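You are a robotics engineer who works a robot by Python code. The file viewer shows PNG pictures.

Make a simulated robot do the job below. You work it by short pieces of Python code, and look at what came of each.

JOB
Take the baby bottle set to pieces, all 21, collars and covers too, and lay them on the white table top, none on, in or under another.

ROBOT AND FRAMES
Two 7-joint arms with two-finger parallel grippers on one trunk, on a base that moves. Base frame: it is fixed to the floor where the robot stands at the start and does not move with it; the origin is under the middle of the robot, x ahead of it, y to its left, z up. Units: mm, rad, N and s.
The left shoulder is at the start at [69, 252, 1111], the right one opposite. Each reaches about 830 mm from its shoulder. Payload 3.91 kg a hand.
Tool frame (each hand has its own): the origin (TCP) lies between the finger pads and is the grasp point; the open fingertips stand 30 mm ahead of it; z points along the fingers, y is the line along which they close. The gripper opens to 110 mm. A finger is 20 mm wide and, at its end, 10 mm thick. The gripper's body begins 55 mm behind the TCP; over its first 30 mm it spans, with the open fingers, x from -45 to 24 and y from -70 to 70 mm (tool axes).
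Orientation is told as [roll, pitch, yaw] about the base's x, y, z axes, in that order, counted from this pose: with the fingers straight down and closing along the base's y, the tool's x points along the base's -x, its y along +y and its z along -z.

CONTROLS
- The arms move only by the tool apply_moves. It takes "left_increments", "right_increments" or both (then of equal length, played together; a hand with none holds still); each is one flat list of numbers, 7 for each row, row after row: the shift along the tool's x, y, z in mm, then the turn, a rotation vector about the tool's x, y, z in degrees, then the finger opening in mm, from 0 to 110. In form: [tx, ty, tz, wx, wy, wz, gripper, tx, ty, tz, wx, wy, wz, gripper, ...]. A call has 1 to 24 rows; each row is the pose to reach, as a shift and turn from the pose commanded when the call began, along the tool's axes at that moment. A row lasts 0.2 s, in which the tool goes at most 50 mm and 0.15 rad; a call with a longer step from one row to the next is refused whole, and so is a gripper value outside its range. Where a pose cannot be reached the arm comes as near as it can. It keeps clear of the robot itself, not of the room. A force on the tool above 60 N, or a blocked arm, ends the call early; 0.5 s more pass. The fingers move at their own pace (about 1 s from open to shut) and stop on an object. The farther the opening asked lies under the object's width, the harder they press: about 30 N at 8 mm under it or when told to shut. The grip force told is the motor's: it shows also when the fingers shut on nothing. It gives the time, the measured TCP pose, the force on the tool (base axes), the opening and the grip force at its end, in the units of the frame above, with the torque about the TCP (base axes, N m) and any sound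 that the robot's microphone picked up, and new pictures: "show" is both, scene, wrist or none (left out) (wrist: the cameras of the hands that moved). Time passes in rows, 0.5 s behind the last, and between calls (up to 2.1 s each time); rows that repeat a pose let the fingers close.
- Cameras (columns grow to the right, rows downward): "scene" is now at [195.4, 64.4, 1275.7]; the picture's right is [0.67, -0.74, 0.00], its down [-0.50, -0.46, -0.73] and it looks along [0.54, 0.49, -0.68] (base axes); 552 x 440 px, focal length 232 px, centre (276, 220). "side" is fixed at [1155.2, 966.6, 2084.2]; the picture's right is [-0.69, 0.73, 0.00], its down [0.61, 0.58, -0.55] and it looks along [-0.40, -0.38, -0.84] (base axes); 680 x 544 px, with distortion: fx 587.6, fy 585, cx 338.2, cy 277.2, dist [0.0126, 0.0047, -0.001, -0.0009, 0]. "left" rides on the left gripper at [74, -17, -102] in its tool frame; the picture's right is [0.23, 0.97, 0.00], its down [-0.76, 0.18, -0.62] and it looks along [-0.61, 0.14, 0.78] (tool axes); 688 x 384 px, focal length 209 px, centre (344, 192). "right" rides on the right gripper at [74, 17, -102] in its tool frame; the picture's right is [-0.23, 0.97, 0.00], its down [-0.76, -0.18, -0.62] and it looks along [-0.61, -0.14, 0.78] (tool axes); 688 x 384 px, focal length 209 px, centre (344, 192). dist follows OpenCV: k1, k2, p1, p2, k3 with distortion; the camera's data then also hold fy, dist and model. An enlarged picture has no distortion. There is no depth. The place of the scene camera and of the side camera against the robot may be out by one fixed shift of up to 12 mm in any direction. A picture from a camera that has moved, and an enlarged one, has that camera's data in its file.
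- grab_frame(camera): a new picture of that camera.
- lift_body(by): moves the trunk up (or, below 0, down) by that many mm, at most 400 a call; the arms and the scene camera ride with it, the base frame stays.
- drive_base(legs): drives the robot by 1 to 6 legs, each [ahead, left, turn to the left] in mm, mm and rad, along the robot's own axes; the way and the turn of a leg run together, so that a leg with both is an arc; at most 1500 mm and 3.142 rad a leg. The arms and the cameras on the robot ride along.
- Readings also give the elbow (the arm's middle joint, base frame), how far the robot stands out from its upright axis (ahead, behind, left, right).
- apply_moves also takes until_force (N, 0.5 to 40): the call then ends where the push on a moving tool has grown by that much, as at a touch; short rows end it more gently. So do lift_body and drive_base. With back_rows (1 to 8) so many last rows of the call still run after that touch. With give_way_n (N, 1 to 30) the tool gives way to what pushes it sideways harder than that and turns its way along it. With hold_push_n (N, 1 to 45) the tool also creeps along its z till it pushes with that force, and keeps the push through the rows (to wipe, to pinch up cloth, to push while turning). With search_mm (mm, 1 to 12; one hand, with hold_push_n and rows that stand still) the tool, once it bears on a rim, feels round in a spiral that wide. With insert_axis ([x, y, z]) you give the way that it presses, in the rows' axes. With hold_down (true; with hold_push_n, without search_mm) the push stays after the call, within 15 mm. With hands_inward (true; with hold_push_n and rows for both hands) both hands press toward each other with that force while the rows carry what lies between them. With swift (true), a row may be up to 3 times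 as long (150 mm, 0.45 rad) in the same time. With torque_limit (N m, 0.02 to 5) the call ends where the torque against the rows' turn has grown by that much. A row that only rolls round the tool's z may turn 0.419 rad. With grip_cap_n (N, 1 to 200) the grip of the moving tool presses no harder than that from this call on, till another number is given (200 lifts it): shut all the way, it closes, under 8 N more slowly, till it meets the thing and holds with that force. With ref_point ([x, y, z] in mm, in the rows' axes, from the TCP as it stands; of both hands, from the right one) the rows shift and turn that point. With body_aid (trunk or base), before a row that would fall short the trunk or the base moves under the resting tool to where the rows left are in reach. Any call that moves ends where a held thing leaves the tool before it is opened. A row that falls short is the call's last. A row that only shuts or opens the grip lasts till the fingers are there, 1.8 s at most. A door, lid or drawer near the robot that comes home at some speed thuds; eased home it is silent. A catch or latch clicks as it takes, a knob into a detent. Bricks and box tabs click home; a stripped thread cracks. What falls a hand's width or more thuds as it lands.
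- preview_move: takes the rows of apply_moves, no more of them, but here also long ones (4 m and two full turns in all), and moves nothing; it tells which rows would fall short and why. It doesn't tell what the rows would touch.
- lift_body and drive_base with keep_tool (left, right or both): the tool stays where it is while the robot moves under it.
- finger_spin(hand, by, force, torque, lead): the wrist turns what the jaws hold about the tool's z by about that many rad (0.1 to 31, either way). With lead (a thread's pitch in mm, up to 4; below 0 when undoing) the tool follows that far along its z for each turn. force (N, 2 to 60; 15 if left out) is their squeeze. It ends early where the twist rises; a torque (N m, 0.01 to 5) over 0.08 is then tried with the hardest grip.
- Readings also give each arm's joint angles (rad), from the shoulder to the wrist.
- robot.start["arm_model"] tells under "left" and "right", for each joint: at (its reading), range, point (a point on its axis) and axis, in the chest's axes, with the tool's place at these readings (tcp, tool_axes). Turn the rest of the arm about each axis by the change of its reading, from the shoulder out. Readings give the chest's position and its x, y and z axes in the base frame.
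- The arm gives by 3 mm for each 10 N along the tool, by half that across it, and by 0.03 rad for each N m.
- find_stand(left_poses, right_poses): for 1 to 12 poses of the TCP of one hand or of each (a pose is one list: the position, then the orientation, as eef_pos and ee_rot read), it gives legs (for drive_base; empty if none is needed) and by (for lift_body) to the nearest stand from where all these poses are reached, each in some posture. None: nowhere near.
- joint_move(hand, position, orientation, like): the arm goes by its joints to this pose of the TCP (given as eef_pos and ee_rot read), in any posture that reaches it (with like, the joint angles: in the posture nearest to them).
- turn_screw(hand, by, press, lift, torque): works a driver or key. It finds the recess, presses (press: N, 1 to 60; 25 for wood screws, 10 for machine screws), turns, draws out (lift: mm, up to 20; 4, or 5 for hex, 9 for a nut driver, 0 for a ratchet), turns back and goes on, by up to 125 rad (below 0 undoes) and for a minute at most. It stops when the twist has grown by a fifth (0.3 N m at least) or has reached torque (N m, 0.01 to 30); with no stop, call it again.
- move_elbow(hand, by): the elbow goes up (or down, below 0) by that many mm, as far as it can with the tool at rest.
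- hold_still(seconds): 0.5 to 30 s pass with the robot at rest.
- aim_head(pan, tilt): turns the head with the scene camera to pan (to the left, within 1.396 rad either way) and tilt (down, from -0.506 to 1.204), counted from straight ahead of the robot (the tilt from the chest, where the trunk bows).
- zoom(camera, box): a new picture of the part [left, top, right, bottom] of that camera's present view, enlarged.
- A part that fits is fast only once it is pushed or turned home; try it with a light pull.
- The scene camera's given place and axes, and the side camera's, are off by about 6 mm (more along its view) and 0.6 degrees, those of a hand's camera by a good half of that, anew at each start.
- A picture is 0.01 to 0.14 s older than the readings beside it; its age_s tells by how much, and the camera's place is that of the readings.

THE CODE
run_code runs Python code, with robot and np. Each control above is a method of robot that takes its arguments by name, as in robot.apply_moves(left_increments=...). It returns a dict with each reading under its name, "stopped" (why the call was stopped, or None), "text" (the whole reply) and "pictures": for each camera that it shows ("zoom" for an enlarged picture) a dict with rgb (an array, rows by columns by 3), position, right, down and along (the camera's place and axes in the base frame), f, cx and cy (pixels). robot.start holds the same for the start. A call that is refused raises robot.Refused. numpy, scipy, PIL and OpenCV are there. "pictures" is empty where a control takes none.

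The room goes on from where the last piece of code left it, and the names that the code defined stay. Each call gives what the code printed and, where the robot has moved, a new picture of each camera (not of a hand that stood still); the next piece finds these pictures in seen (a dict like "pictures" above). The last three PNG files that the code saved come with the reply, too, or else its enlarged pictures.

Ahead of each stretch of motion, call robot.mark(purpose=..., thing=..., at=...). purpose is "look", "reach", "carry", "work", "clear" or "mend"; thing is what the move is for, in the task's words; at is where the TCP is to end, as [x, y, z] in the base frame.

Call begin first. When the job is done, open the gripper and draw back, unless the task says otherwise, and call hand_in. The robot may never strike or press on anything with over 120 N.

Request:
begin()

```text
The code runs in /workdir/runs/start0.
time: 0.0
left_eef_pos: [276.4, 397.9, 1105.7]
left_ee_rot: [-0.001, 0.002, -0.002]
left_force: [-0.3, -0.3, 0.2]
left_moment: [-0.04, 0.03, 0.0]
left_finger_gap: 110.1
left_gripper_force: 0.1
left_joint angles: [1.089, 2.037, -0.108, 2.311, 2.208, -1.663, 0.606]
left_elbow: [14.0, 552.1, 1249.6]
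right_eef_pos: [432.5, 15.6, 1212.0]
right_ee_rot: [0.002, -0.002, -0.004]
right_force: [-0.4, 0.3, -0.3]
right_moment: [0.01, -0.01, -0.01]
right_finger_gap: 110.0
right_gripper_force: 0.1
right_joint angles: [2.569, 0.101, -1.307, 1.356, -1.126, 1.948, -1.731]
right_elbow: [362.0, -256.5, 1274.6]
trunk travel left (down, up): [-375.0, 139.0]
robot x, y, heading: [-1.0, 2.9, -0.0]
stands out: [478.0, 300.0, 631.0, 327.0]
chest position: [50.7, -0.6, 1119.0]
chest axes: [[0.8749, 0.0, -0.4843], [0.0, 1.0, 0.0], [0.4843, 0.0, 0.8749]]
head pan, tilt: [0.735, 0.747]
at 0 s; pictures: scene, right, left, side
```

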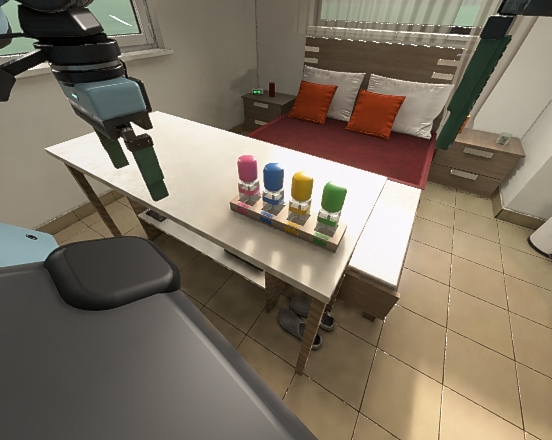

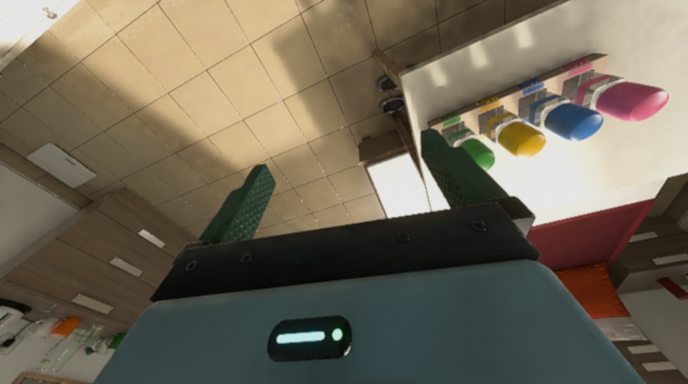

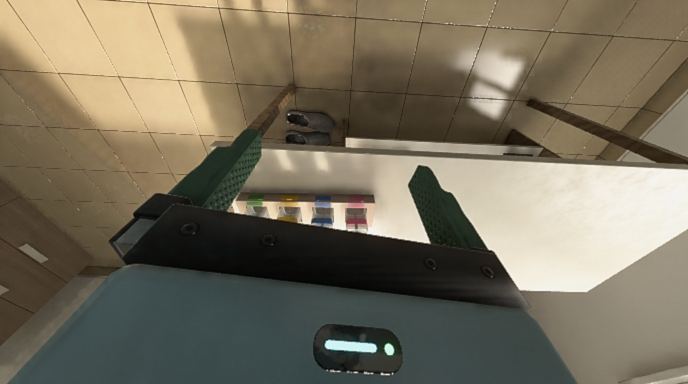

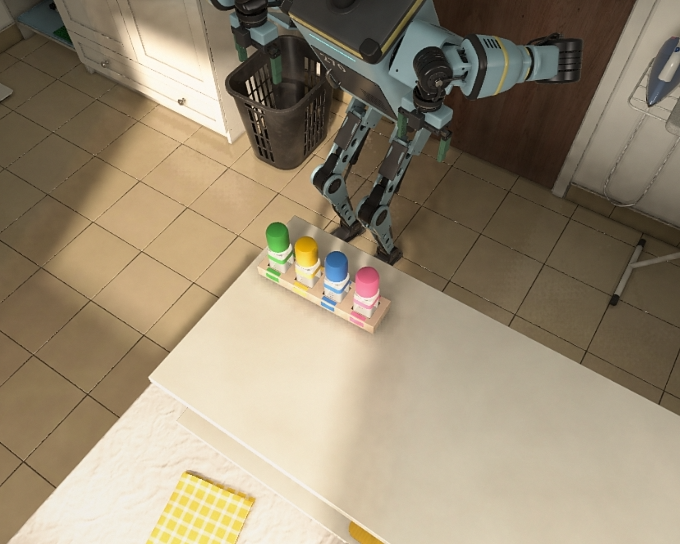

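```python
import json
from PIL import Image
print(robot.start.keys())
print(json.dumps(robot.start['arm_model'],default=str))
for k,v in robot.start['pictures'].items():
    print(k,{a:b for a,b in v.items() if a!='rgb'})
z1=robot.zoom(camera='scene',box=[220,140,360,260])
z2=robot.zoom(camera='side',box=[245,210,405,340])
z3=robot.zoom(camera='right',box=[420,40,680,190])
for z in (z1,z2,z3):
    print(z['text']); print({a:b for a,b in z['pictures']['zoom'].items() if a!='rgb'})
```

```text
dict_keys(['stopped', 'text', 'time', 'left_eef_pos', 'left_ee_rot', 'left_force', 'left_moment', 'left_finger_gap', 'left_gripper_force', 'left_joint angles', 'left_elbow', 'right_eef_pos', 'right_ee_rot', 'right_force', 'right_moment', 'right_finger_gap', 'right_gripper_force', 'right_joint angles', 'right_elbow', 'trunk travel left (down, up)', 'robot x, y, heading', 'stands out', 'chest position', 'chest axes', 'head pan, tilt', 'pictures', 'arm_model'])
{"left": {"at": [1.08978, 2.03715, -0.10804, 2.31047, 2.20802, -1.66382, 0.60476], "range": [[-1.15192, 2.96706], [-0.40143, 2.56563], [-2.56563, 2.56563], [0.03491, 2.51327], [-2.86234, 2.86234], [-2.00713, 2.00713], [-3.00197, 3.00197]], "point": [[20.0, 182.0, 0.0], [20.0, 252.0, 0.0], [-19.8, 341.2, 20.8], [-96.3, 550.7, 94.4], [-28.1, 515.8, 162.9], [112.2, 397.5, 262.7], [138.9, 397.6, 214.6]], "axis": [[0.0, -1.0, 0.0], [0.4628, 0.0, 0.8865], [0.3986, -0.8932, -0.2081], [0.7373, 0.447, -0.5065], [-0.6716, 0.5662, -0.4778], [-0.4975, -0.8226, -0.2754], [-0.4842, -0.0001, 0.875]], "slides": [false, false, false, false, false, false, false], "tcp": [204.2, 397.6, 96.4], "tool_axes": [[-0.875, 0.0001, -0.4842], [0.0, 1.0, 0.0001], [0.4842, 0.0001, -0.875]]}, "right": {"at": [2.56947, 0.10175, -1.30795, 1.35682, -1.12504, 1.94726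, -1.73084], "range": [[-1.15192, 2.96706], [-0.40143, 2.56563], [-2.56563, 2.56563], [0.03491, 2.51327], [-2.86234, 2.86234], [-2.00713, 2.00713], [-3.00197, 3.00197]], "point": [[20.0, -182.0, 0.0], [20.0, -252.0, 0.0], [73.8, -262.1, 83.5], [194.3, -257.0, 285.1], [206.5, -175.9, 347.0], [196.6, 15.7, 429.7], [223.3, 15.8, 381.6]], "axis": [[0.0, -1.0, 0.0], [0.8408, 0.0, -0.5414], [0.5386, -0.1016, 0.8364], [-0.8262, -0.2586, 0.5006], [-0.0473, 0.9172, 0.3956], [-0.8628, 0.162, -0.4789], [0.4855, 0.0013, -0.8742]], "slides": [false, false, false, false, false, false, false], "tcp": [288.8, 15.9, 263.6], "tool_axes": [[-0.8742, 0.0027, -0.4855], [0.0018, 1.0, 0.0024], [0.4855, 0.0013, -0.8742]]}}
scene {'position': array([ 195.4,   64.4, 1275.7]), 'right': array([ 0.67  , -0.7423,  0.    ]), 'down': array([-0.5044, -0.4553, -0.7337]), 'along': array([ 0.5446,  0.4916, -0.6795]), 'f': 231.9, 'cx': 276.0, 'cy': 220.0, 'age_s': 0.11}
right {'position': array([ 358.6,   34.5, 1311.9]), 'right': array([0.2288, 0.9734, 0.0013]), 'down': array([ 0.7601, -0.1795,  0.6246]), 'along': array([ 0.6083, -0.1419, -0.7809]), 'f': 208.9, 'cx': 344.0, 'cy': 192.0, 'age_s': 0.136}
left {'position': array([ 201.8,  380.6, 1207.1]), 'right': array([-2.287e-01,  9.735e-01, -1.000e-04]), 'down': array([0.7627, 0.1793, 0.6214]), 'along': array([ 0.6049,  0.1421, -0.7835]), 'f': 208.9, 'cx': 344.0, 'cy': 192.0, 'age_s': 0.117}
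side {'position': array([1155.2,  966.6, 2084.2]), 'right': array([-0.688 ,  0.7257,  0.    ]), 'down': array([ 0.6072,  0.5757, -0.5476]), 'along': array([-0.3974, -0.3768, -0.8367]), 'f': 587.6, 'cx': 338.2, 'cy': 277.2, 'fy': 585.0, 'dist': array([ 0.0126,  0.0047, -0.001 , -0.0009,  0.    ]), 'model': 'radial', 'age_s': 0.112}
3.67 times; it has an f, cx and cy of its own
{'position': array([ 195.4,   64.4, 1275.7]), 'right': array([ 0.67  , -0.7423,  0.    ]), 'down': array([-0.5044, -0.4553, -0.7337]), 'along': array([ 0.5446,  0.4916, -0.6795]), 'f': 850.2, 'cx': 224.7, 'cy': 293.3, 'age_s': 0.11}
4.18 times; it has an f, cx and cy of its own
{'position': array([1155.2,  966.6, 2084.2]), 'right': array([-0.688 ,  0.7257,  0.    ]), 'down': array([ 0.6072,  0.5757, -0.5476]), 'along': array([-0.3974, -0.3768, -0.8367]), 'f': 2455.0, 'cx': 394.8, 'cy': 281.6, 'age_s': 0.112}
2.56 times; it has an f, cx and cy of its own
{'position': array([ 358.6,   34.5, 1311.9]), 'right': array([0.2288, 0.9734, 0.0013]), 'down': array([ 0.7601, -0.1795,  0.6246]), 'along': array([ 0.6083, -0.1419, -0.7809]), 'f': 534.8, 'cx': -183.4, 'cy': 389.1, 'age_s': 0.136}
at 0 s; pictures: 002_zoom.png, 003_zoom.png, 004_zoom.png
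```

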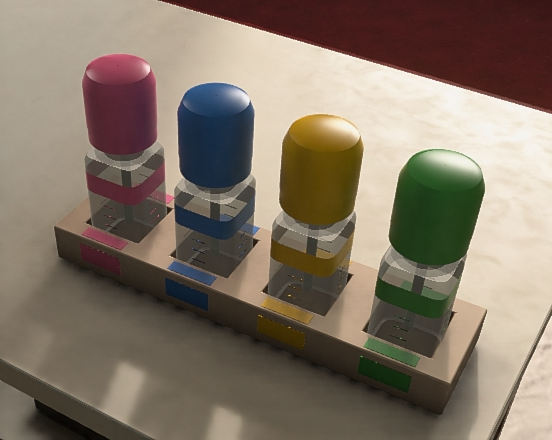

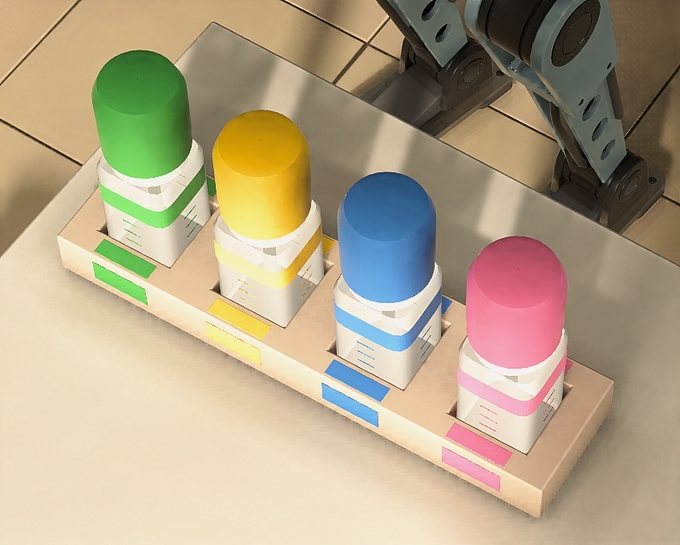

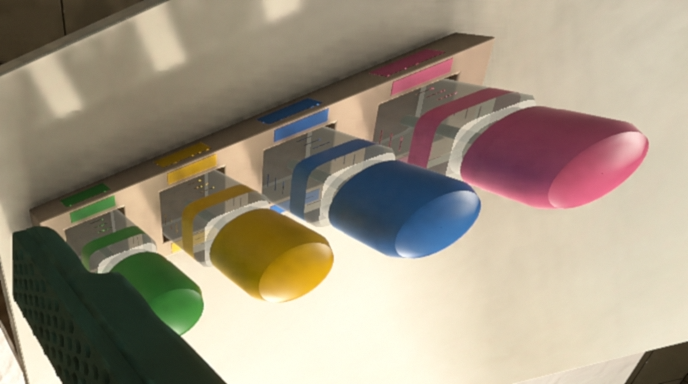

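```python
def zoom(cam,box):
    z=robot.zoom(camera=cam,box=box); return z['pictures']['zoom']
Z1=zoom('scene',[225,145,300,225])
Z2=zoom('scene',[283,163,363,253])
Z3=zoom('side',[315,245,400,338])
```

```text
at 0 s; pictures: 005_zoom.png, 006_zoom.png, 007_zoom.png
```

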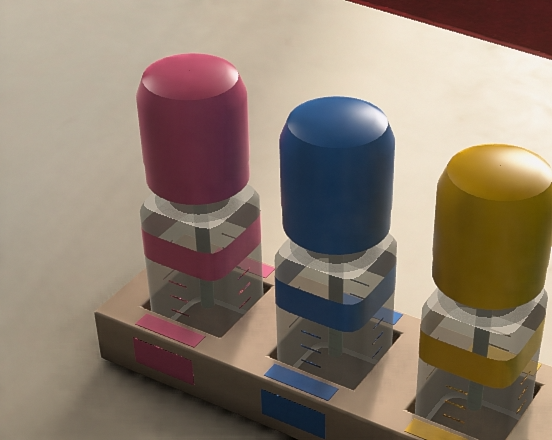

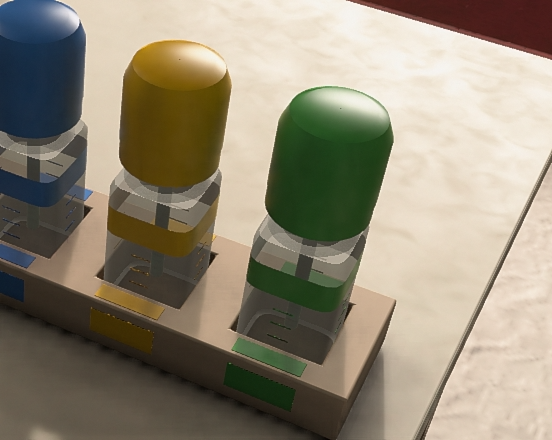

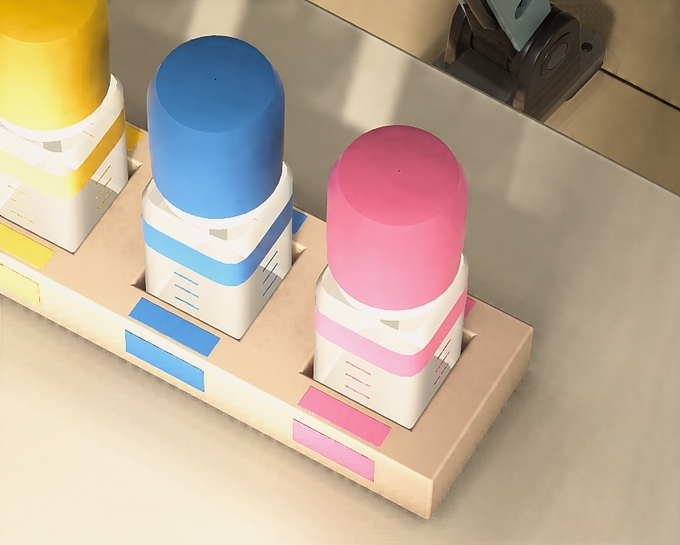

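```python
import cv2
from scipy.spatial.transform import Rotation as Rot
np.set_printoptions(precision=1,suppress=True,linewidth=150)
def ray(p,u,v):
    if 'dist' in p and p.get('dist') is not None:
        K=np.array([[p['f'],0,p['cx']],[0,p.get('fy',p['f']),p['cy']],[0,0,1.]])
        x,y=cv2.undistortPoints(np.array([[[u,v]]],float),K,np.array(p['dist']))[0,0]
    else:
        x=(u-p['cx'])/p['f']; y=(v-p['cy'])/p['f']
    d=np.array(p['along'])+x*np.array(p['right'])+y*np.array(p['down'])
    return np.array(p['position'],float),d/np.linalg.norm(d)
def proj(p,X):
    X=np.atleast_2d(np.array(X,float))-p['position']
    x=X@p['right']/(X@p['along']); y=X@p['down']/(X@p['along'])
    if 'dist' in p and p.get('dist') is not None:
        k1,k2,p1,p2,k3=p['dist']; r2=x*x+y*y; s=1+k1*r2+k2*r2*r2+k3*r2**3
        x,y=x*s+2*p1*x*y+p2*(r2+2*x*x), y*s+p1*(r2+2*y*y)+2*p2*x*y
    return np.squeeze(np.stack([p['cx']+p['f']*x,p['cy']+p.get('fy',p['f'])*y],1))
def tri(*obs):
    A=np.zeros((3,3));b=np.zeros(3);rs=[]
    for p,u,v in obs:
        o,d=ray(p,u,v);M=np.eye(3)-np.outer(d,d);A+=M;b+=M@o;rs.append((o,M))
    X=np.linalg.solve(A,b)
    return X,[round(float(np.linalg.norm(M@(X-o))),1) for o,M in rs]
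def onz(p,u,v,z):
    o,d=ray(p,u,v); return o+d*(z-o[2])/d[2]
S=z1['pictures']['zoom'];D=z2['pictures']['zoom'];Rr=z3['pictures']['zoom']
P0=robot.start['pictures']
print('pink',tri((Z1,190,76),(Z3,398,170)))
print('blue',tri((Z1,337,120),(Z3,215,78)))
print('yellow',tri((Z2,179,64),(D,260,141)))
print('green',tri((Z2,341,109),(D,139,80)))
print('rack near-left top',tri((S,55,227),(D,614,381)),tri((S,55,227),(D,614,381),(Rr,494,38)))
print('rack far-right top',tri((S,487,310),(D,57,236)))
print('rack near-right top',tri((S,449,382),(Rr,30,210)))
print('rack near-left bottom',tri((S,58,256),(D,611,413)))
print('table near right',tri((P0['scene'],328,297),(P0['side'],296,215)))
print('table far right',tri((P0['scene'],388,177),(P0['side'],149,377)))
```

```text
pink (array([571.6, 508. , 968.8]), [2.1, 2.1])
blue (array([589.2, 425.8, 968.5]), [1.8, 1.8])
yellow (array([607.2, 344. , 966.8]), [1.4, 1.4])
green (array([625.3, 262.4, 967.7]), [0.5, 0.5])
rack near-left top (array([519.3, 546.3, 830. ]), [2.2, 2.2]) (array([520.3, 542.6, 824.4]), [8.1, 2.0, 9.6])
rack far-right top (array([676.6, 227.1, 826.8]), [2.0, 2.0])
rack near-right top (array([565.4, 189.5, 854.4]), [12.6, 12.6])
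rack near-left bottom (array([519.9, 548.8, 796.1]), [3.0, 3.0])
table near right (array([471.1, 154.8, 793.7]), [0.6, 0.6])
table far right (array([1053.3,  257. ,  791.9]), [1.6, 1.6])
at 0 s; pictures: none, as the robot has not moved
```

```python
from PIL import ImageDraw
TZ=793
for nm,uv in [('nr',(328,297)),('fr',(388,177)),('nl',(45,149)),('fl',(157,111))]:
    print(nm,onz(P0['scene'],*uv,TZ))
for uv in [(296,215),(149,377),(679,410),(410,543)]:
    print(onz(P0['side'],*uv,TZ))
print('rack',[onz(D,*uv,828) for uv in [(614,381),(57,236),(541,487)]],[onz(S,*uv,828) for uv in [(55,227),(487,310),(449,382)]])
B={'pink':np.array([571.6,508]),'blue':np.array([589.3,426]),'yellow':np.array([607.2,344]),'green':np.array([625.2,262.2])}
def circ(c,z,r,n=72):
    t=np.linspace(0,2*np.pi,n+1); return np.stack([c[0]+r*np.cos(t),c[1]+r*np.sin(t),np.full(n+1,z)],1)
def sq(c,z,a,yaw,b=None):
    b=a if b is None else b
    u=np.array([np.cos(yaw),np.sin(yaw)]);v=np.array([-u[1],u[0]])
    return np.array([[*(np.array(c[:2])+s*a/2*u+t*b/2*v),z] for s,t in [(1,1),(1,-1),(-1,-1),(-1,1),(1,1)]])
def over(p,curves,name,scale=2,crop=None):
    im=Image.fromarray(p['rgb'].astype(np.uint8)); im=im.resize((im.width*scale,im.height*scale),Image.LANCZOS); d=ImageDraw.Draw(im)
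    cols=['red','cyan','lime','magenta','orange','white','blue']
    for i,c in enumerate(curves):
        uv=np.atleast_2d(proj(p,c))*scale
        if len(uv)==1:
            u,v=uv[0]; d.line([u-5,v,u+5,v],fill=cols[i%7]);d.line([u,v-5,u,v+5],fill=cols[i%7])
        else: d.line([tuple(x) for x in uv],fill=cols[i%7],width=1)
    if crop: im=im.crop([c*scale for c in crop])
    im.save(name)
YAW=np.radians(12.3)
cv=[]
for k in ['pink','blue']:
    cv+=[circ(B[k],968,21),circ(B[k],957,27),circ(B[k],900,27),sq(B[k],828,54,YAW),sq(B[k],875,50,YAW),sq(B[k],860,50,YAW),[[*B[k],968]]]
over(Z1,cv,'a.png');over(Z3,cv,'b.png')
```

```text
nr [471.2 155.4 793. ]
fr [1049.6  257.6  793. ]
nl [ 229.  1518.7  793. ]
fl [ 827.  1631.6  793. ]
[471.  153.8 793. ]
[1053.9  256.   793. ]
[ 271.5 1199.1  793. ]
[910.2 934.5 793. ]
rack [array([520.1, 544.4, 828. ]), array([677.9, 225.9, 828. ]), array([603.5, 560.3, 828. ])] [array([519.3, 550.2, 828. ]), array([673.7, 228. , 828. ]), array([591.4, 211.4, 828. ])]
at 0 s; pictures: a.png, b.png
```

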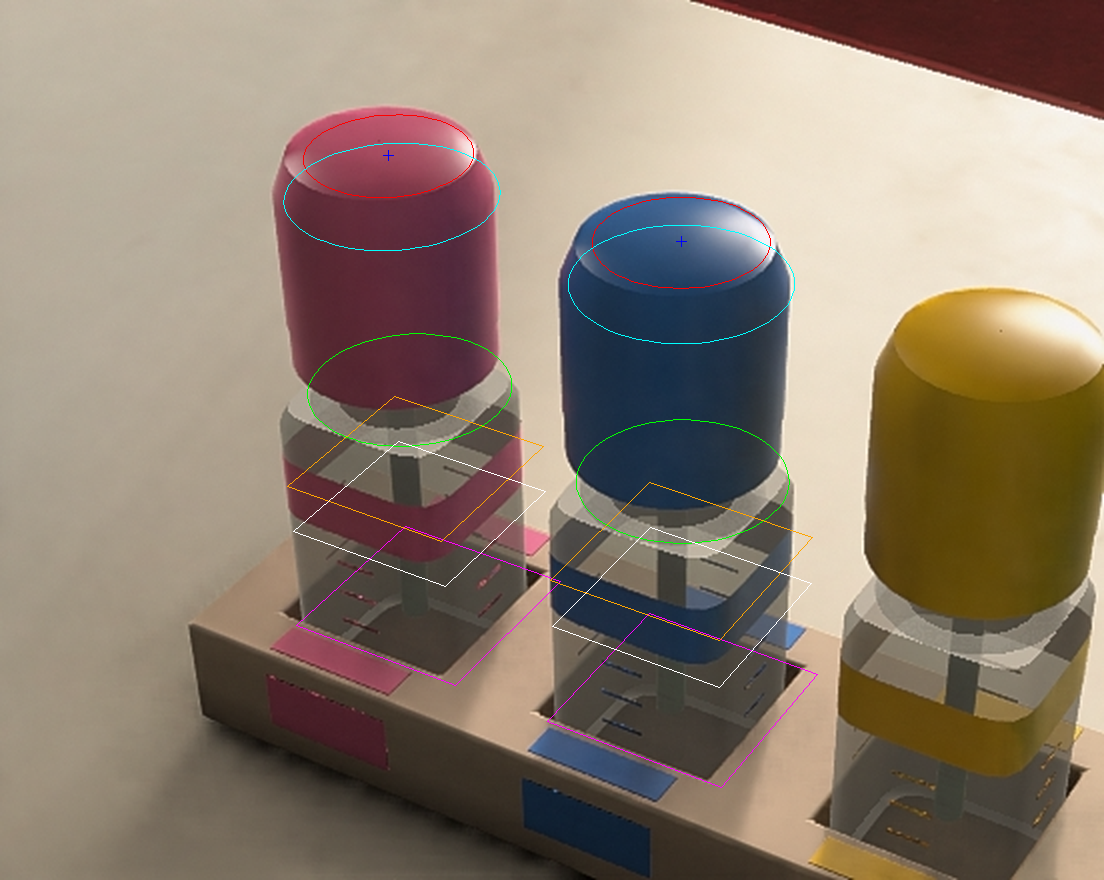

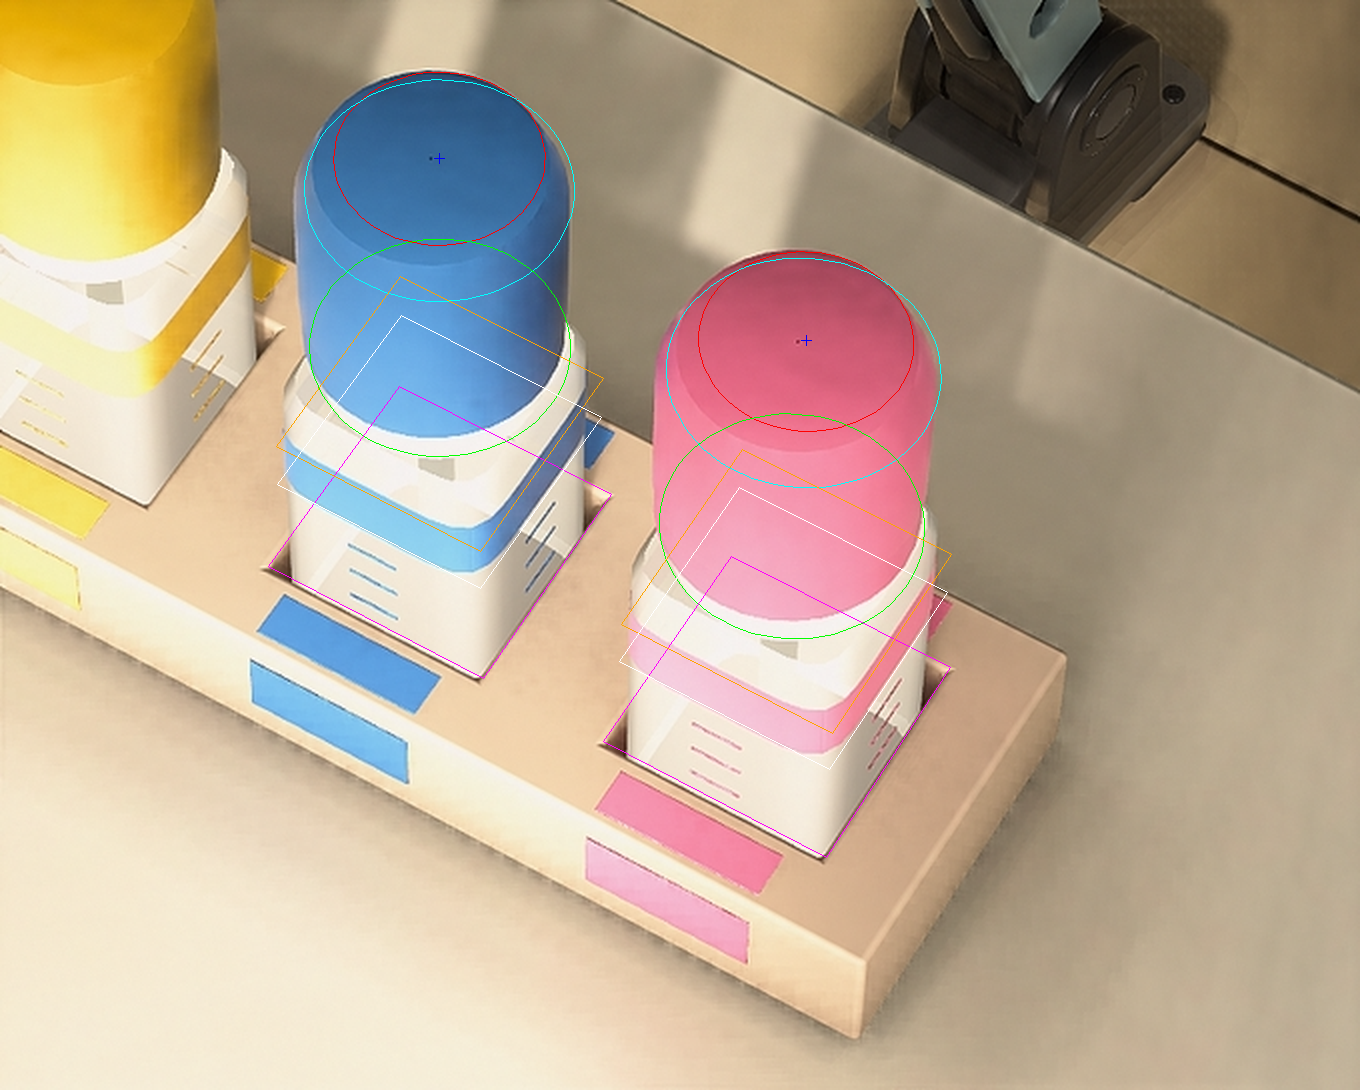

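```python
from scipy.optimize import least_squares
AM=robot.start['arm_model']
R0=np.diag([-1.,1,-1])
def rpy2R(r): return Rot.from_euler('xyz',r).as_matrix()@R0
def R2rpy(R): return Rot.from_matrix(R@R0.T).as_euler('xyz')
def fk_chest(h,q):
    m=AM[h];R=np.eye(3);t=np.zeros(3);pts=[]
    for i in range(7):
        a=np.array(m['axis'][i]);a=a/np.linalg.norm(a);p=np.array(m['point'][i])
        pts.append(R@p+t)
        Ri=Rot.from_rotvec(a*(q[i]-m['at'][i])).as_matrix()
        t=t+R@(p-Ri@p);R=R@Ri
    return R@np.array(m['tcp'])+t,R@np.array(m['tool_axes']).T,np.array(pts)
def fk(h,q,cp,cR):
    p,R,pts=fk_chest(h,q); return cp+cR@p,cR@R,cp+pts@cR.T
st=robot.start
cp=np.array(st['chest position']);cR=np.array(st['chest axes']).T
for h in ('left','right'):
    p,R,pts=fk(h,st[h+'_joint angles'],cp,cR);print(p,st[h+'_eef_pos']);print(np.round(R,2));print(pts)
def ik(h,p,R,cp,cR,q0,w=0.02):
    lo,hi=np.array(AM[h]['range']).T;mid=(lo+hi)/2;half=(hi-lo)/2
    def f(q):
        a,b,_=fk(h,q,cp,cR)
        return np.r_[(a-p)/100,Rot.from_matrix(b@R.T).as_rotvec(),w*((q-mid)/half)**3]
    r=least_squares(f,np.clip(q0,lo+1e-3,hi-1e-3),bounds=(lo,hi))
    return r.x,np.linalg.norm(r.fun[:3])*100,np.linalg.norm(r.fun[3:6])
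def Rz(a): return Rot.from_euler('z',a).as_matrix()
def Rside(yaw,tilt=0.):
    # fingers point along yaw, tilted down by tilt, camera on top
    z=np.array([np.cos(tilt),0,-np.sin(tilt)]);x=np.array([np.sin(tilt),0,np.cos(tilt)])
    return Rz(yaw)@np.stack([x,np.cross(z,x),z],1)
def Rdown(yaw): return Rz(yaw)@R0
TO=np.array([471,155.]);TY=np.radians(10.1);TU=np.array([np.cos(TY),np.sin(TY)]);TV=np.array([-TU[1],TU[0]])
def T(u,v,z=None):
    p=TO+u*TU+v*TV
    return p if z is None else np.r_[p,z]
def toT(p): d=np.array(p[:2])-TO;return np.array([d@TU,d@TV])
print({k:toT(v) for k,v in B.items()})
zz=zoom('side',[200,0,470,280]); zf=zoom('scene',[70,70,200,210])
```

```text
[ 276.1  396.8 1104.2] [276.4, 397.9, 1105.7]
[[-1. -0. -0.]
 [-0.  1. -0.]
 [ 0. -0. -1.]]
[[  68.2  181.4 1109.3]
 [  68.2  251.4 1109.3]
 [  43.5  340.6 1146.8]
 [  12.3  550.1 1248.2]
 [ 105.1  515.2 1275. ]
 [ 276.2  396.8 1294.2]
 [ 276.2  396.9 1239.2]]
[ 431.1   15.5 1209.8] [432.5, 15.6, 1212.0]
[[-1.  0.  0.]
 [ 0.  1.  0.]
 [-0.  0. -1.]]
[[  68.2 -182.6 1109.3]
 [  68.2 -252.6 1109.3]
 [ 155.7 -262.6 1156.3]
 [ 358.8 -257.4 1274.2]
 [ 399.5 -176.3 1322.5]
 [ 430.8   15.3 1399.8]
 [ 430.9   15.4 1344.8]]
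{'pink': array([160.9, 329.9]), 'blue': array([164. , 246.1]), 'yellow': array([167.2, 162.2]), 'green': array([170.6,  78.5])}
at 0 s; pictures: 008_zoom.png, 009_zoom.png
```

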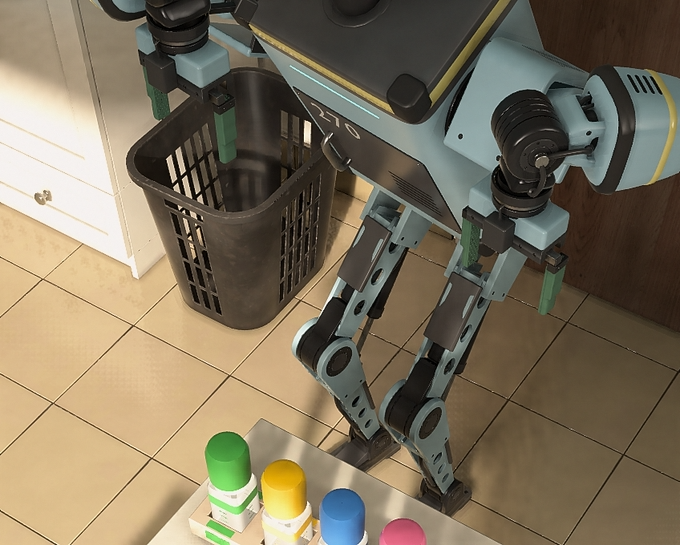

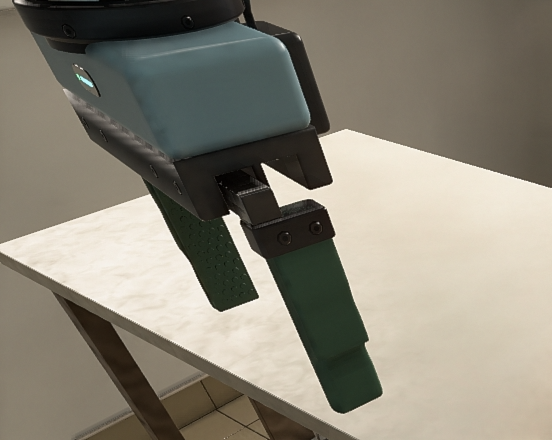

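```python
np.set_printoptions(precision=2,suppress=True,linewidth=160)
def chest_at(u,v,hd):
    b=T(u,v);return np.r_[b,0]+Rz(hd)@np.array([51.7,-3.5,1119]),Rz(hd)@cR
rng=np.random.default_rng(0)
def allik(h,p,R,c,cr,n=14):
    lo,hi=np.array(AM[h]['range']).T;out=[]
    for i in range(n):
        q,e,er=ik(h,p,R,c,cr,rng.uniform(lo,hi))
        if e<1 and er<0.01 and not any(np.abs(q-o).max()<0.15 for o in out): out.append(q)
    return out
c,cr=chest_at(-320,410,TY)
for nm,p,R in [('pink',np.r_[B['pink'],868],Rside(YAW)),('green',np.r_[B['green'],868],Rside(YAW)),('W1',T(280,540,862),Rside(TY+.35)),('W4',T(60,460,862),Rside(TY+.35))]:
    print(nm)
    for q in allik('right',p,R,c,cr):
        print('  ',q,cr.T@(fk('right',q,c,cr)[2][3]-c),toT(fk('right',q,c,cr)[2][3]),fk('right',q,c,cr)[2][3][2].round())
for nm,p,R in [('W1',T(280,540,1040),Rdown(TY)),('W4',T(60,460,1040),Rdown(TY)),('far',T(270,880,825),Rdown(TY)),('near',T(50,640,825),Rdown(TY))]:
    print(nm)
    for q in allik('left',p,R,c,cr):
        print('  ',q,toT(fk('left',q,c,cr)[2][3]),fk('left',q,c,cr)[2][3][2].round())
```

```text
pink
   [ 0.56  0.26 -0.83  2.11  2.09  0.94  1.11] [ 211.08 -317.34 -266.28] [-212.58   89.16] 784.0
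   [ 0.74  0.39 -1.02  2.11 -1.01 -1.13 -1.9 ] [ 244.75 -354.25 -225.21] [-163.24   52.25] 803.0
green
   [ 0.27 -0.06  0.32  2.2   0.8  -0.52  2.43] [ 137.46 -241.62 -312.69] [-299.47  164.88] 779.0
   [ 0.44  1.1  -0.59  2.2  -0.94 -0.81 -1.32] [ 113.13 -541.37 -138.84] [-236.57 -134.87] 943.0
   [ 0.36  1.03 -0.47  2.2   2.21  0.74  1.75] [ 108.9  -530.91 -161.21] [-251.1  -124.41] 925.0
   [-0.97  2.1   0.48  2.2   2.31  1.45  2.37] [ 182.85 -532.81   79.44] [ -69.85 -126.31] 1100.0
   [ 2.11 -0.38  2.57  2.2   0.29 -1.96  0.73] [ 303.38 -142.44  139.2 ] [ 64.54 264.06] 1094.0
   [-0.93  2.14  0.41  2.2  -0.81 -1.49 -0.73] [ 189.05 -524.97   92.7 ] [ -58.01 -118.47] 1109.0
   [ 0.26 -0.01  0.29  2.2  -2.39  0.49 -0.63] [ 133.1  -256.24 -314.44] [-304.14  150.26] 779.0
W1
   [ 1.14 -0.07 -1.13  1.35  2.24  0.78  1.4 ] [ 325.42 -203.21 -126.58] [-44.89 203.29] 851.0
   [ 1.34 -0.   -1.41  1.35 -0.77 -0.95 -1.54] [ 345.16 -221.62  -70.98] [ -0.7  184.88] 890.0
W4
   [ 0.51  0.18 -1.13  2.11  1.99  0.88  1.08] [ 193.54 -284.   -283.8 ] [-236.41  122.5 ] 777.0
   [-0.14 -0.4  -0.6   2.11  0.15 -0.14  2.35] [   1.73 -106.34 -300.22] [-412.19  300.16] 855.0
   [ 0.7   0.24 -1.3   2.11 -1.11 -1.07 -1.96] [ 237.92 -304.67 -247.84] [-180.18  101.83] 787.0
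W1
   [ 2.34  0.37 -1.64  1.23  1.79 -1.68  0.86] [ 59.34 752.27] 1191.0
W4
   [ 2.4   0.42 -1.52  2.03  1.92 -1.6   1.62] [ 47.93 767.91] 1212.0
   [ 2.42  0.42 -1.54  2.03 -1.21  1.58 -1.53] [ 45.97 768.07] 1217.0
far
   [-0.86  2.3   0.83  1.12  1.99 -1.12  0.14] [-12.63 891.04] 1139.0
   [ 1.83  0.93 -1.45  1.12  1.47 -1.44  0.19] [-34.28 907.85] 1058.0
   [ 1.9   0.93 -1.58  1.12 -1.6   1.39 -2.95] [-32.22 908.28] 1071.0
   [ 1.31  0.54 -0.12  1.12 -2.66  1.93  3.  ] [-22.01 825.25] 932.0
   [-0.67  2.57  0.19  1.12 -0.5   0.88  3.  ] [ 20.82 835.06] 1191.0
   [ 1.94 -0.14  1.66  1.12 -1.5  -1.42 -0.99] [ 79.69 641.88] 1063.0
near
   [ 1.86  1.02 -1.67  2.3  -1.85  1.44 -1.83] [-55.57 925.85] 1064.0
   [-0.7   2.29  0.79  2.3   1.41 -1.04  1.4 ] [-23.22 894.6 ] 1174.0
   [ 1.82  1.02 -1.62  2.3   1.29 -1.46  1.3 ] [-57.8  926.18] 1057.0
at 0 s; pictures: none, as the robot has not moved
```

```python
sd=P0['side']
for nm,uv in [('rackfoot1',(615,301)),('rackfoot2',(641,243)),('wall',(555,195)),('wall2',(679,243)),('footL',(390,258)),('footR',(345,235))]:
    print(nm,onz(sd,*uv,0))
for z in (700,850,1000): print('iron',z,onz(sd,660,80,z))
print('shelf',onz(P0['left'],345,139,0),[tri((P0['left'],346,139),(P0['scene'],264,288))])
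print('shoes',tri((P0['left'],308,120),(P0['scene'],300,330)))
print(T(-320,460))
za=zoom('side',[480,0,680,330])
c,cr=chest_at(-320,460,TY)
tl=np.radians(10)
q=np.array([0.4,1.0,-0.6,2.2,-0.94,-0.8,-1.3])
def ik_el(h,p,R,c,cr,q0,ez):
    lo,hi=np.array(AM[h]['range']).T
    def f(q):
        a,b,pts=fk(h,q,c,cr)
        return np.r_[(a-p)/100,Rot.from_matrix(b@R.T).as_rotvec(),(pts[3][2]-ez)/2000]
    r=least_squares(f,np.clip(q0,lo+1e-3,hi-1e-3),bounds=(lo,hi));return r.x,np.linalg.norm(r.fun[:3])*100
for nm,p,R in [('pre',np.r_[B['pink']-90*TU,880],Rside(YAW,tl)),('pink',np.r_[B['pink'],856],Rside(YAW,tl)),('green',np.r_[B['green'],856],Rside(YAW,tl)),('W1',T(200,590,852),Rside(TY+.35,tl)),('W4',T(85,460,852),Rside(TY+.35,tl))]:
    qq,e=ik_el('right',p,R,c,cr,q,950);el=fk('right',qq,c,cr)[2][3];print(nm,qq,round(e,1),toT(el),el[2].round())
```

```text
rackfoot1 [-533.8   937.44    0.  ]
rackfoot2 [-880.8   870.41    0.  ]
wall [-863.24  445.35    0.  ]
wall2 [-994.42  990.84    0.  ]
footL [-61.56 122.18   0.  ]
footR [ -19.05 -105.08    0.  ]
iron 700 [-911.72  597.81  700.  ]
iron 850 [-687.74  637.78  850.  ]
iron 1000 [-463.75  677.74 1000.  ]
shelf [728.04 510.49   0.  ] [(array([574.2 , 477.33, 345.26]), [2.1, 2.1])]
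shoes (array([613.48, 286.15, 129.76]), [0.2, 0.2])
[ 75.29 551.75]
pre [ 1.53  0.62 -1.99  2.48 -0.64 -1.93 -1.45] 0.0 [-11.02  34.77] 950.0
pink [ 1.49  0.67 -1.78  2.23 -0.54 -1.6  -1.43] 0.0 [-22.09  20.11] 950.0
green [ 0.18  1.09 -0.2   2.19 -0.58 -0.59 -1.58] 0.0 [-273.36  -88.41] 950.0
W1 [ 1.6   0.03 -1.79  1.65 -0.36 -1.34 -1.44] 0.0 [ 42.29 224.6 ] 950.0
W4 [ 1.6   0.34 -2.02  2.23 -0.54 -1.68 -1.4 ] 0.0 [ 30.4  119.44] 950.0
at 0 s; pictures: 010_zoom.png
```

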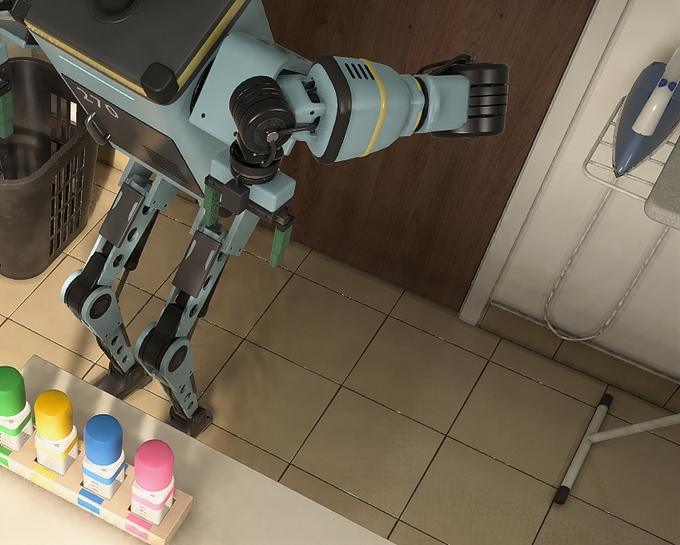

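```python
tgt=T(-345,460);th=TY
d=tgt-np.array([-1,2.9]);al=Rz(-th/2)[:2,:2]@d/np.sinc(th/2/np.pi)
robot.mark(purpose='reach',thing='baby bottle set',at=[*map(float,B['pink']),856.])
r=robot.drive_base(legs=[[float(al[0]),float(al[1]),float(th)]])
print(r['text'])
robot.mark(purpose='look',thing='baby bottle set',at=[*map(float,B['pink']),856.])
r=robot.aim_head(pan=0.0,tilt=0.85)
print(r['text']);last=r
```

```text
time: 5.6
left_eef_pos: [254.8, 990.6, 1104.0]
left_ee_rot: [0.001, -0.001, 0.174]
left_force: [-0.3, 0.1, 0.7]
left_moment: [0.0, -0.05, -0.01]
left_finger_gap: 110.1
left_gripper_force: 0.0
left_joint angles: [1.089, 2.037, -0.108, 2.311, 2.208, -1.663, 0.606]
left_elbow: [-32.2, 1096.3, 1247.4]
right_eef_pos: [474.6, 643.1, 1210.1]
right_ee_rot: [0.001, -0.002, 0.174]
right_force: [0.3, 0.4, 0.3]
right_moment: [0.03, 0.02, 0.01]
right_finger_gap: 110.0
right_gripper_force: 0.1
right_joint angles: [2.569, 0.101, -1.307, 1.356, -1.126, 1.948, -1.731]
right_elbow: [449.7, 361.4, 1276.8]
trunk travel left (down, up): [-375.0, 139.0]
robot x, y, heading: [53.4, 551.0, 0.172]
stands out: [478.0, 300.0, 632.0, 327.0]
chest position: [102.8, 560.4, 1120.7]
chest axes: [[0.8615, 0.1525, -0.4843], [-0.1744, 0.9847, -0.0003], [0.4769, 0.0847, 0.8749]]
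head pan, tilt: [0.735, 0.747]
time: 7.1
left_eef_pos: [254.8, 990.4, 1104.1]
left_ee_rot: [0.001, -0.001, 0.174]
left_force: [-0.5, 0.2, 0.4]
left_moment: [0.01, 0.02, -0.04]
left_finger_gap: 110.1
left_gripper_force: 0.0
left_joint angles: [1.089, 2.037, -0.108, 2.311, 2.208, -1.663, 0.606]
left_elbow: [-32.2, 1096.3, 1247.4]
right_eef_pos: [474.6, 642.9, 1210.2]
right_ee_rot: [0.001, -0.002, 0.174]
right_force: [0.8, -0.1, -0.1]
right_moment: [-0.01, 0.02, 0.04]
right_finger_gap: 110.0
right_gripper_force: 0.1
right_joint angles: [2.569, 0.101, -1.307, 1.356, -1.126, 1.948, -1.731]
right_elbow: [449.7, 361.4, 1276.8]
trunk travel left (down, up): [-375.0, 139.0]
robot x, y, heading: [53.4, 551.1, 0.172]
stands out: [478.0, 300.0, 631.0, 327.0]
chest position: [102.8, 560.1, 1120.7]
chest axes: [[0.8615, 0.1526, -0.4843], [-0.1744, 0.9847, 0.0], [0.4769, 0.0845, 0.8749]]
head pan, tilt: [0.002, 0.848]
at 7 s; pictures: scene, right, left, side
```

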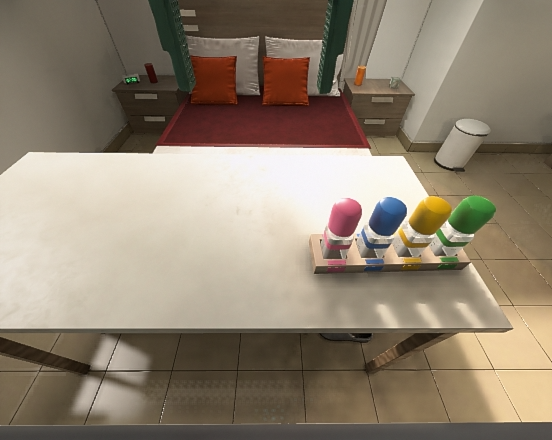

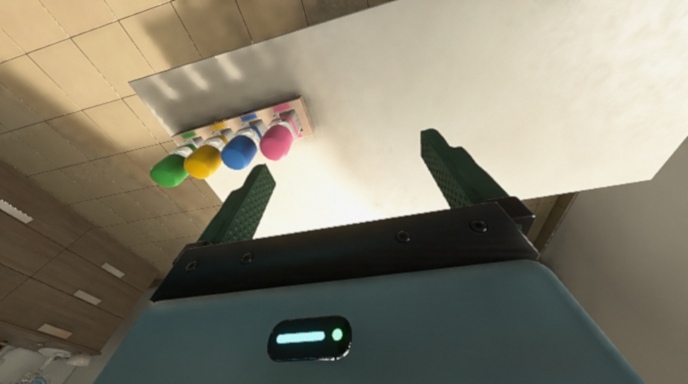

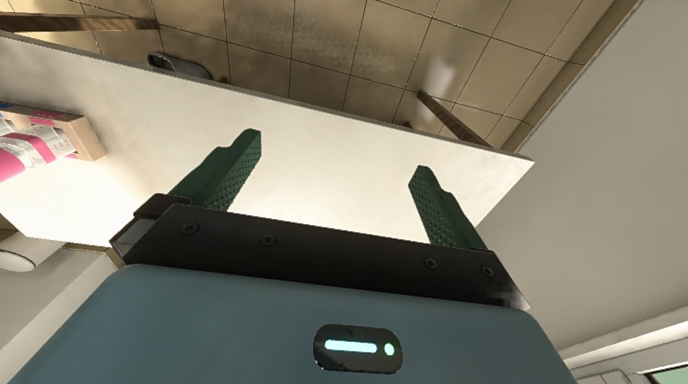

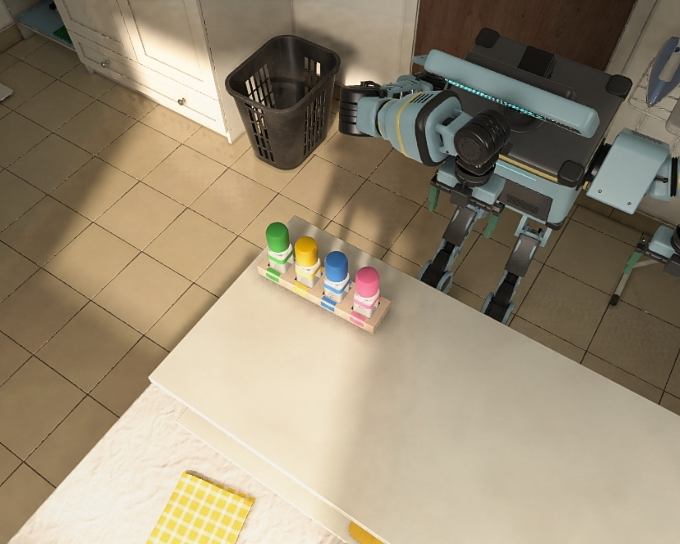

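```python
P1=dict(seen)
A1=zoom('scene',[305,185,412,280]);A2=zoom('right',[140,85,330,195]);A3=zoom('scene',[390,185,505,280])
for p,n in ((A1,'a.png'),(A2,'b.png'),(A3,'c.png')):
    cv=[]
    for k in B: cv+=[circ(B[k],957,27.5),circ(B[k],907,27.5),sq(B[k],828,54,YAW),[[*B[k],968]]]
    over(p,cv,n)
print(P1['scene']['position'])
```

```text
[ 263.1  588.2 1266.2]
at 7 s; pictures: a.png, b.png, c.png
```

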